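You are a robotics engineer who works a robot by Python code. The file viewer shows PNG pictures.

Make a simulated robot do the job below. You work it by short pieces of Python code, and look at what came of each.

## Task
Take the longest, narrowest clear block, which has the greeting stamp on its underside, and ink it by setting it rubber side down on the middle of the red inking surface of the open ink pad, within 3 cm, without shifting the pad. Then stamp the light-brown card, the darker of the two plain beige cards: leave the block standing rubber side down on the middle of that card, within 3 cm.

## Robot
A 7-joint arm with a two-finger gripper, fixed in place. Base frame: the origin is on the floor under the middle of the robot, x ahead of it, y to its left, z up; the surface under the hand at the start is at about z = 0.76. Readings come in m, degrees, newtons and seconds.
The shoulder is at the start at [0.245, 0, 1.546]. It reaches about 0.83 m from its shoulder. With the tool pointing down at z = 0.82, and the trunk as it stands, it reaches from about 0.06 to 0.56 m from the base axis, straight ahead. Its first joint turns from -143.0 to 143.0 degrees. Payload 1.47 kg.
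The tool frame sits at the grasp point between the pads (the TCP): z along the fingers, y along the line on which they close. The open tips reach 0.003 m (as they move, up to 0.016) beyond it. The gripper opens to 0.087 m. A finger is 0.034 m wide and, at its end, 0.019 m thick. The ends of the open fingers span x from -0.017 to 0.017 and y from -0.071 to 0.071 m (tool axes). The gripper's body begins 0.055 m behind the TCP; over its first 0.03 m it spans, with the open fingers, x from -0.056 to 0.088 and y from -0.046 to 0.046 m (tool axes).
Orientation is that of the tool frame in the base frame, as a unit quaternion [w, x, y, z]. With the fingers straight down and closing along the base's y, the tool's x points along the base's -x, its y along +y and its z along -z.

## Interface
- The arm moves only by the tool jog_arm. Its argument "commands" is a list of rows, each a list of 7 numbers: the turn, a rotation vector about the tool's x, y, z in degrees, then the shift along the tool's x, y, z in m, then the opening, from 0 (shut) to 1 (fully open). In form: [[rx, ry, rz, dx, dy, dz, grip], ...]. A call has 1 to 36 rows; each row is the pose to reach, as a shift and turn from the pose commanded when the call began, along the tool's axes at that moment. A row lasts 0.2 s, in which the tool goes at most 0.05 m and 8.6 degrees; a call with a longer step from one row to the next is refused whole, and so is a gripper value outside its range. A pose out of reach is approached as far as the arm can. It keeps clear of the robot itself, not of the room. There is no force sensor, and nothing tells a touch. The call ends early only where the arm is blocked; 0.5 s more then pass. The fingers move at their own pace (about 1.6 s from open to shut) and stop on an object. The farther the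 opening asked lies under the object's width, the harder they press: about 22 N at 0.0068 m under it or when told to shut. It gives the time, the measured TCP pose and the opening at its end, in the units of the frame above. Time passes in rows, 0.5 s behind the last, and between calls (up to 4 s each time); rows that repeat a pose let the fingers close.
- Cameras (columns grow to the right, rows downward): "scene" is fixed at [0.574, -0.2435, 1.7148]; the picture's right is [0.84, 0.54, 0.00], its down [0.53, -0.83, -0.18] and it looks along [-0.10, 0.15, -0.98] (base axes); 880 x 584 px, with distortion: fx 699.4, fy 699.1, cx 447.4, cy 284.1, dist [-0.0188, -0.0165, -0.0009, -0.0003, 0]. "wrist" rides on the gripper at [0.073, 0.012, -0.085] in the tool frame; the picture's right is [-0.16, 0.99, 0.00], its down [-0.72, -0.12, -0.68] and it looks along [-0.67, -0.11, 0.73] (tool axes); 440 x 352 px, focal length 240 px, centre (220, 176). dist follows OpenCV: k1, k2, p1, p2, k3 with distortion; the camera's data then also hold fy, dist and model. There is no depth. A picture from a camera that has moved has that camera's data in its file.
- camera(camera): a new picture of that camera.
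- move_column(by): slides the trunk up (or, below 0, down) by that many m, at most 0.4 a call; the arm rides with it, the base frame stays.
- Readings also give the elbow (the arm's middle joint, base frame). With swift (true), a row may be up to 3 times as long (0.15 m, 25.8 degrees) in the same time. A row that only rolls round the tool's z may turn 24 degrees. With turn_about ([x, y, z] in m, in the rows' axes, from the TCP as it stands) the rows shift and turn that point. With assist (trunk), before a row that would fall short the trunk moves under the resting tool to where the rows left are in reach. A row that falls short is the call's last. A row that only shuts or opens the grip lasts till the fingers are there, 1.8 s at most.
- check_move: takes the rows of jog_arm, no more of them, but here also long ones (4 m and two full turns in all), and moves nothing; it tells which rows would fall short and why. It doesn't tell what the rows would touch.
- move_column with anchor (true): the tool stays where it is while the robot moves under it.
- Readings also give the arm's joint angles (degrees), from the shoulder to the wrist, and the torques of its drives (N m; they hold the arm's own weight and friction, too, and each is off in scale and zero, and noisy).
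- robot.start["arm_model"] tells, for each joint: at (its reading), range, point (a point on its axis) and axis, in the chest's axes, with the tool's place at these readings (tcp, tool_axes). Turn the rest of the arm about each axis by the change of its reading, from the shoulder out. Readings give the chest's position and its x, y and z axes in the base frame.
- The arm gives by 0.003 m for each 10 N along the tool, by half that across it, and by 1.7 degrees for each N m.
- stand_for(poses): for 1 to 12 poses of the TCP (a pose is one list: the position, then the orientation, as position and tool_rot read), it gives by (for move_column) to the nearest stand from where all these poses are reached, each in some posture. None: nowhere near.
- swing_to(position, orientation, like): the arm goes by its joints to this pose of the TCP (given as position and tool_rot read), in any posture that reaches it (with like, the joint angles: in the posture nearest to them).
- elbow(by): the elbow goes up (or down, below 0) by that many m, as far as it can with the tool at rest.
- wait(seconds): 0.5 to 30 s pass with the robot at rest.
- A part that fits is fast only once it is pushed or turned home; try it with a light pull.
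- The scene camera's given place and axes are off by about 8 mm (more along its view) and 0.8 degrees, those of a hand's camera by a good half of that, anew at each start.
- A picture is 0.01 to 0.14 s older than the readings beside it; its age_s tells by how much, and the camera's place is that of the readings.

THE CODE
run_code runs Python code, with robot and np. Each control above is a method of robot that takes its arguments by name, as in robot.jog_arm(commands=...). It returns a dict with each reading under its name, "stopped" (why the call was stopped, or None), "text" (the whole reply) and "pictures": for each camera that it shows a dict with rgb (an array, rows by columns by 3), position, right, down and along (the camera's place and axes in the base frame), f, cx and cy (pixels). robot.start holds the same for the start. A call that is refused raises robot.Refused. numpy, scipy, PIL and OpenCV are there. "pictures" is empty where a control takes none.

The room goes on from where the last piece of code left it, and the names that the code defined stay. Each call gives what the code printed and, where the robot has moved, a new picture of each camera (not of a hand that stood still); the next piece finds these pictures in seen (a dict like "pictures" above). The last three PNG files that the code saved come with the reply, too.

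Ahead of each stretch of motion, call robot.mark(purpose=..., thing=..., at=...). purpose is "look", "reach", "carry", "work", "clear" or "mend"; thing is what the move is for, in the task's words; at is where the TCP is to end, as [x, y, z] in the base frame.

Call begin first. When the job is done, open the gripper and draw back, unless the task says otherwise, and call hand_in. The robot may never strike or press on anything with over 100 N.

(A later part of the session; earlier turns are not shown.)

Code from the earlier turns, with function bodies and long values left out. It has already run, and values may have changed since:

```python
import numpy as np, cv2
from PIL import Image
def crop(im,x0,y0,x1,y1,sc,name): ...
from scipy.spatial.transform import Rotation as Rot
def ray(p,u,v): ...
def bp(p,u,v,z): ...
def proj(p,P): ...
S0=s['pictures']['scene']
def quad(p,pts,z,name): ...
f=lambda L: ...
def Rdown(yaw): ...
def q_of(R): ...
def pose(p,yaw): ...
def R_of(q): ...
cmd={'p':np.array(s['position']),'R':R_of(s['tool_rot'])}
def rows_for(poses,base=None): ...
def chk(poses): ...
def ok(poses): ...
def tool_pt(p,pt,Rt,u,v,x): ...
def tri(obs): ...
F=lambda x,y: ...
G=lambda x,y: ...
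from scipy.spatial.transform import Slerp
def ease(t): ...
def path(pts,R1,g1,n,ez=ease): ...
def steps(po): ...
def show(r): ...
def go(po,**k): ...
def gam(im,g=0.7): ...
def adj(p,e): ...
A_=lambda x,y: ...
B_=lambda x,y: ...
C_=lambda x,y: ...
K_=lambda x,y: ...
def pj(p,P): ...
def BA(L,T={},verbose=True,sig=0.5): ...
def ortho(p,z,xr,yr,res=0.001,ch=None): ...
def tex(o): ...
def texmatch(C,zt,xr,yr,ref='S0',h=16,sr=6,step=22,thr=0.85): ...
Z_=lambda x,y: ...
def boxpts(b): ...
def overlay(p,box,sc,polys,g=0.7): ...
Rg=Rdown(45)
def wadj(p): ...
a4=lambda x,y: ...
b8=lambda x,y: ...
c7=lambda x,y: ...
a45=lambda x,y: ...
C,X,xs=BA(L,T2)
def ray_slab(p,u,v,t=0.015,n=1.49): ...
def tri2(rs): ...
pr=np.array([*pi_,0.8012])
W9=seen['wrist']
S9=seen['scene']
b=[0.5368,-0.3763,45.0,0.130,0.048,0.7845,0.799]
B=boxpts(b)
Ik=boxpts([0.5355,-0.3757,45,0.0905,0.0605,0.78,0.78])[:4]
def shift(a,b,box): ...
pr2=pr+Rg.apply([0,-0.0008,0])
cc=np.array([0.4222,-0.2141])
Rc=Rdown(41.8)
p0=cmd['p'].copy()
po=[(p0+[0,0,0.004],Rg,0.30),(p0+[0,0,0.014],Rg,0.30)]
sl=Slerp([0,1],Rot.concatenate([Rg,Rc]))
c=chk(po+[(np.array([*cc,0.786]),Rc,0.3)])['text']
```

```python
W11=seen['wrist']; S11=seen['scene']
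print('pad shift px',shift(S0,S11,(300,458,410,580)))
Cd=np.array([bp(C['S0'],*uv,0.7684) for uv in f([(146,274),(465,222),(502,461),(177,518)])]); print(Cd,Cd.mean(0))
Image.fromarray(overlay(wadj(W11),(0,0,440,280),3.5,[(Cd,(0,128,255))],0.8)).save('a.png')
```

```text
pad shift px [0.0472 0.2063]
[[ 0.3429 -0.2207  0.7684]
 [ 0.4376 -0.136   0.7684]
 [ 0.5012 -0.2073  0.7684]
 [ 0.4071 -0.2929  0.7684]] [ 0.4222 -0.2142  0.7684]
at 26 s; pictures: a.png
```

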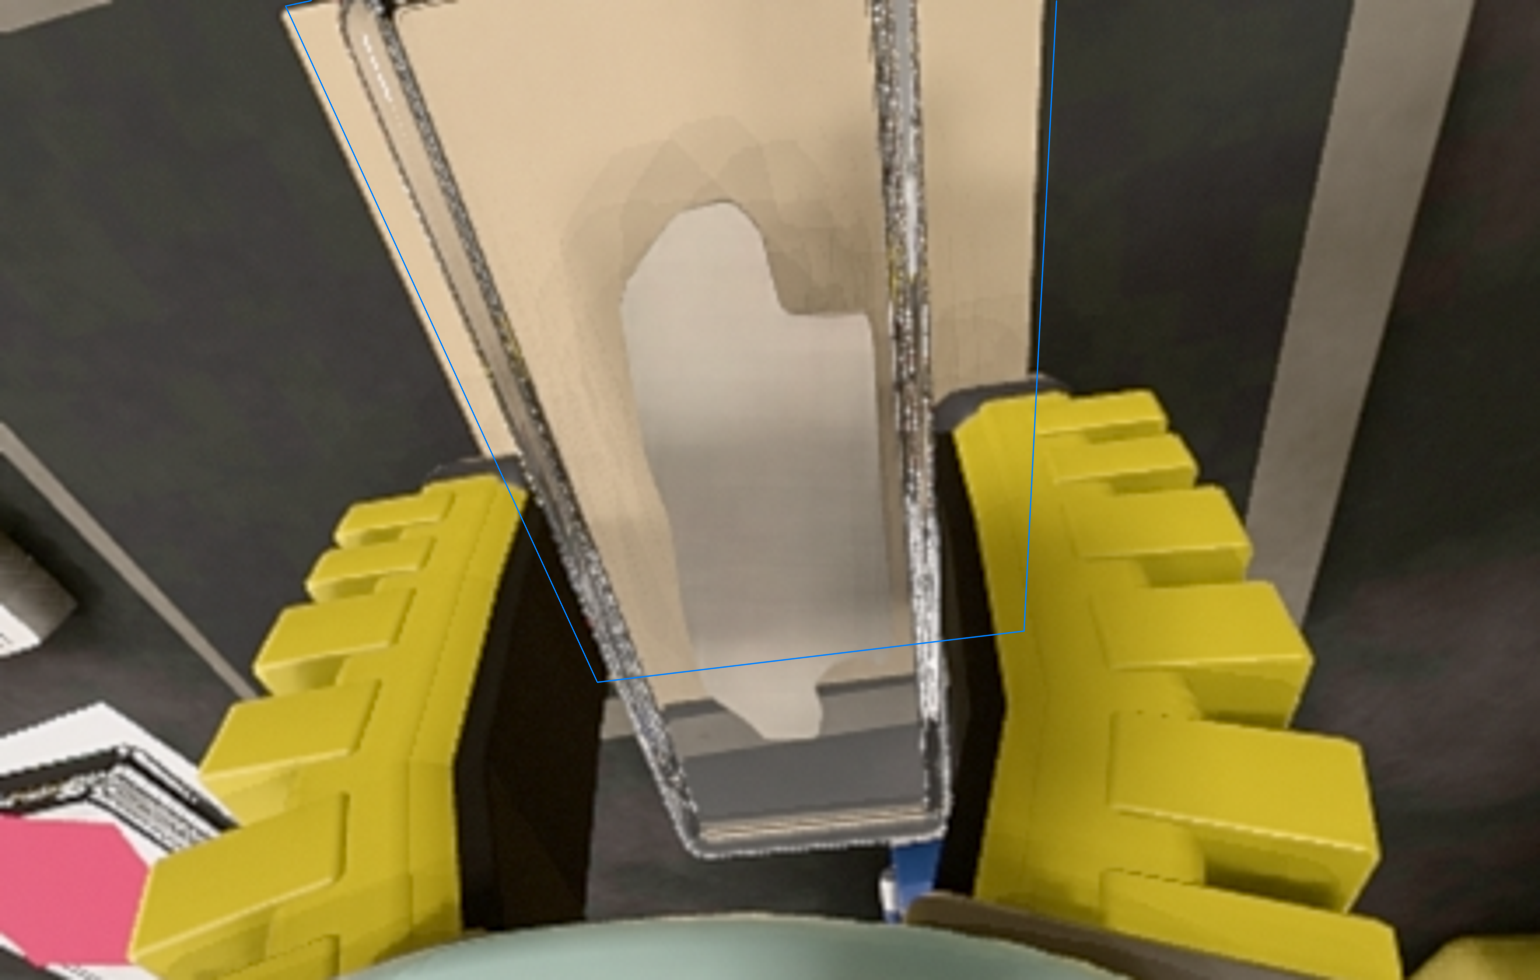

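```python
cq=cc+np.array([0.001,-0.0025])
robot.mark(purpose='work',thing='longest, narrowest clear block on the light-brown card',at=[*map(float,cq),0.7872])
po=[(np.array([*cq,z]),Rc,0.30) for z in (0.811,0.802,0.795,0.7912,0.789,0.7872,0.7872)]
r12=go(po)
```

```text
time_s: 27.1
position: [0.4227, -0.2149, 0.7882]
tool_rot: [-0.003, -0.355, 0.935, 0.002]
grip_width: 0.044
joint angles: [57.3, 3.2, -31.6, 30.8, -72.5, -37.5, -131.0]
joint torques: [-0.73, 6.28, -2.43, 0.58, 0.14, -0.25, 0.01]
elbow: [0.4232, -0.0532, 0.9824]
joints allow a turn about the tool's z of: [300.0, -40.0]
trunk travel left (down, up): [-0.566, 0.674]
chest position: [0.0001, -0.0004, 1.1923]
chest axes: [[1.0, 0.0, -0.0001], [0.0, 1.0, -0.0001], [0.0001, 0.0001, 1.0]]
err mm [-0.5  1.7  1. ] deg [ 0.0915  0.4029 -0.2185]
at 27 s; pictures: scene, wrist
```

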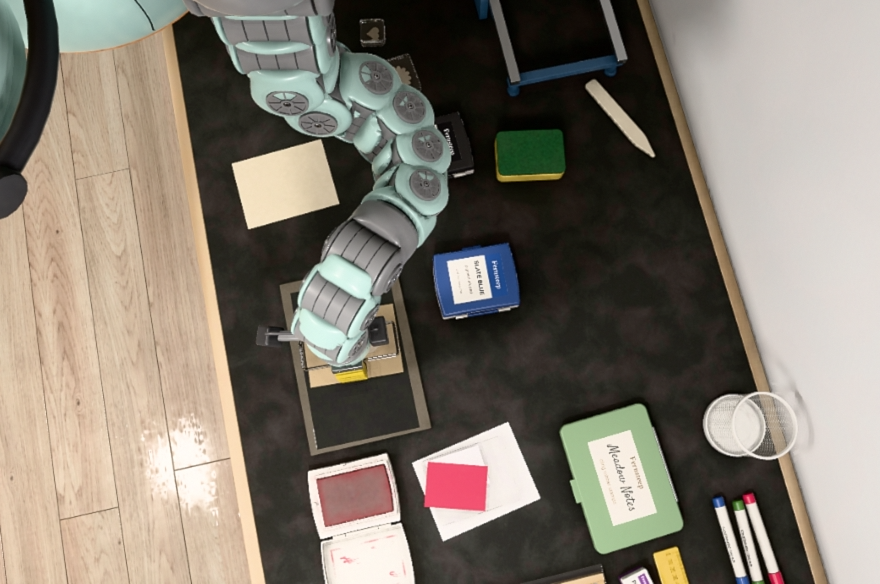

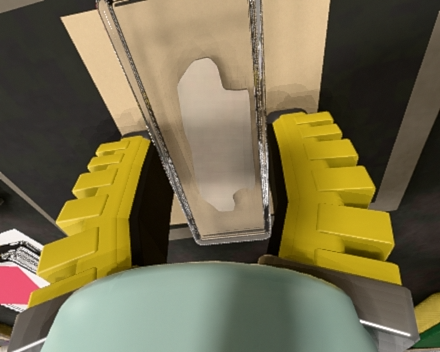

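```python
W12=seen['wrist']
robot.mark(purpose='work',thing='stamp the light-brown card',at=[*map(float,cq),0.7857])
r13=go([(np.array([*cq,0.7857]),Rc,0.30)]*2)
```

```text
time_s: 27.5
position: [0.4231, -0.2148, 0.7872]
tool_rot: [-0.002, -0.356, 0.935, 0.001]
grip_width: 0.0445
joint angles: [57.5, 3.1, -31.6, 30.8, -72.4, -37.5, -131.0]
joint torques: [0.31, 4.8, -2.29, 0.11, 0.23, -0.03, 0.05]
elbow: [0.4224, -0.0505, 0.9852]
joints allow a turn about the tool's z of: [300.0, -40.0]
trunk travel left (down, up): [-0.566, 0.674]
chest position: [0.0003, -0.0003, 1.1923]
chest axes: [[1.0, 0.0, 0.0001], [0.0, 1.0, 0.0], [-0.0001, 0.0, 1.0]]
err mm [-0.1  1.8  1.5] deg [ 0.0253  0.2549 -0.1115]
at 28 s; pictures: scene, wrist
```

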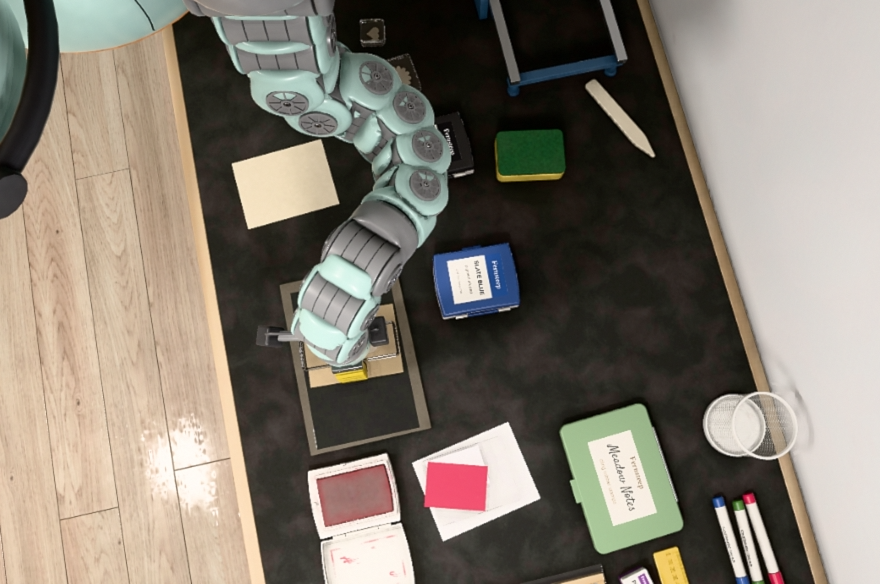

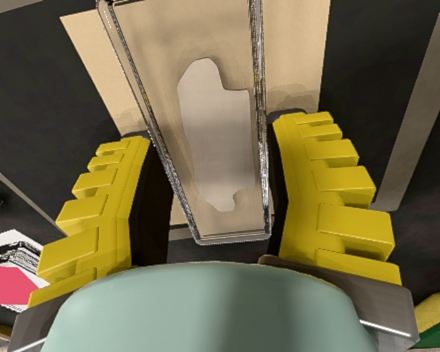

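```python
robot.mark(purpose='clear',thing='longest, narrowest clear block',at=[*map(float,cq),0.97])
po=[(np.array([*cq,z]),Rc,g) for z,g in ((0.7875,0.46),(0.7882,0.58),(0.7882,0.70),(0.7882,0.82),(0.7885,0.94),(0.792,1.0),(0.803,1.0),(0.815,1.0))]
r14=go(po)
if r14['stopped'] is None and r14['grip_width']>0.075:
    r15=robot.move_column(by=0.155); show(r15); cmd['p']=cmd['p']+np.array([0,0,0.155])
```

```text
time_s: 30.6
position: [0.4234, -0.2165, 0.8159]
tool_rot: [-0.001, -0.356, 0.935, 0.002]
grip_width: 0.0873
joint angles: [52.9, 4.8, -30.6, 32.2, -76.5, -39.7, -133.6]
joint torques: [-0.59, 6.65, -1.86, 0.8, -0.03, 0.03, -0.06]
elbow: [0.429, -0.0559, 0.9966]
joints allow a turn about the tool's z of: [300.0, -30.0]
trunk travel left (down, up): [-0.566, 0.674]
chest position: [0.0002, -0.0003, 1.1923]
chest axes: [[1.0, 0.0, 0.0], [0.0, 1.0, 0.0], [0.0, 0.0, 1.0]]
err mm [0.2 0.1 0.9] deg [ 0.1731  0.1887 -0.1115]
time_s: 32.8
position: [0.4237, -0.2158, 0.9687]
tool_rot: [-0.001, -0.356, 0.935, 0.001]
grip_width: 0.0873
joint angles: [53.5, 4.8, -31.8, 32.1, -78.2, -39.2, -134.0]
joint torques: [-0.15, 6.65, -1.36, 1.35, -0.07, 0.29, -0.03]
elbow: [0.4317, -0.054, 1.1548]
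trunk travel left (down, up): [-0.721, 0.519]
chest position: [0.0007, -0.0015, 1.3468]
chest axes: [[1.0, 0.0, 0.0003], [0.0, 1.0, 0.0], [-0.0003, 0.0, 1.0]]
at 33 s; pictures: scene, wrist
```

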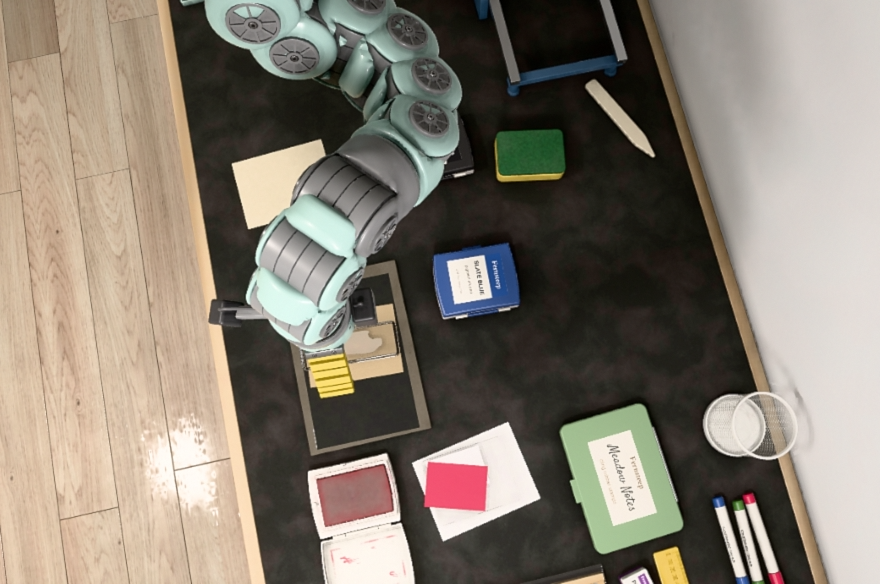

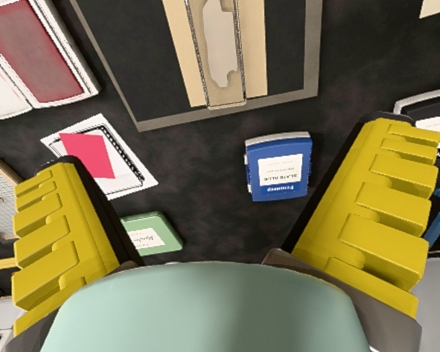

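```python
Sf=seen['scene']; Wf=seen['wrist']
B=boxpts([*Cd.mean(0)[:2],41.8,0.130,0.048,0.772,0.786])
pol=[(Cd,(0,128,255)),(B[4:],(0,255,0))]
Image.fromarray(np.hstack([overlay(adj(Sf,xs[:6]),(285,290,425,410),6,pol,1),overlay(wadj(Wf),(150,0,290,120),6,pol,1)])).save('a.png')
print('pad',shift(S0,Sf,(300,458,420,580)),'card corner',shift(S0,Sf,(385,365,435,435)))
Image.fromarray(np.clip(np.abs(Sf['rgb'].astype(int)-S0['rgb'])*3,0,255).astype(np.uint8)).save('b.png')
```

```text
pad [0.0458 0.2064] card corner [0.0547 0.044 ]
at 33 s; pictures: a.png, b.png
```

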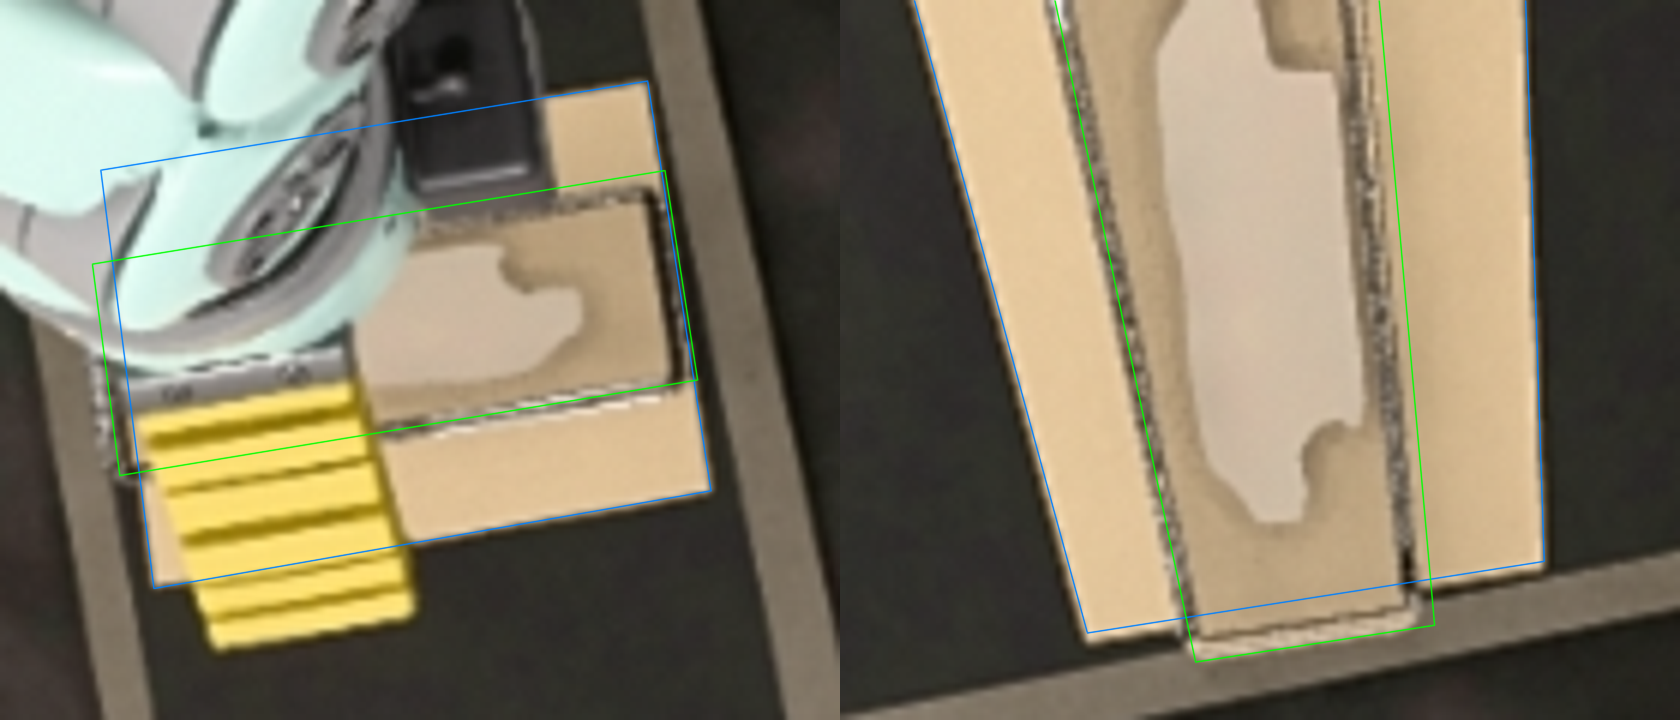

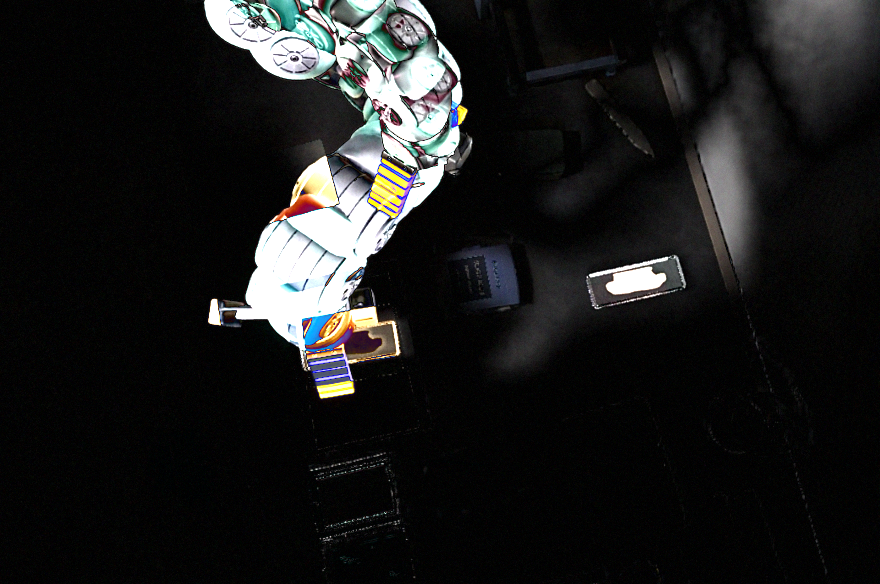

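Request:
hand_in()

```text
Handed in.
```

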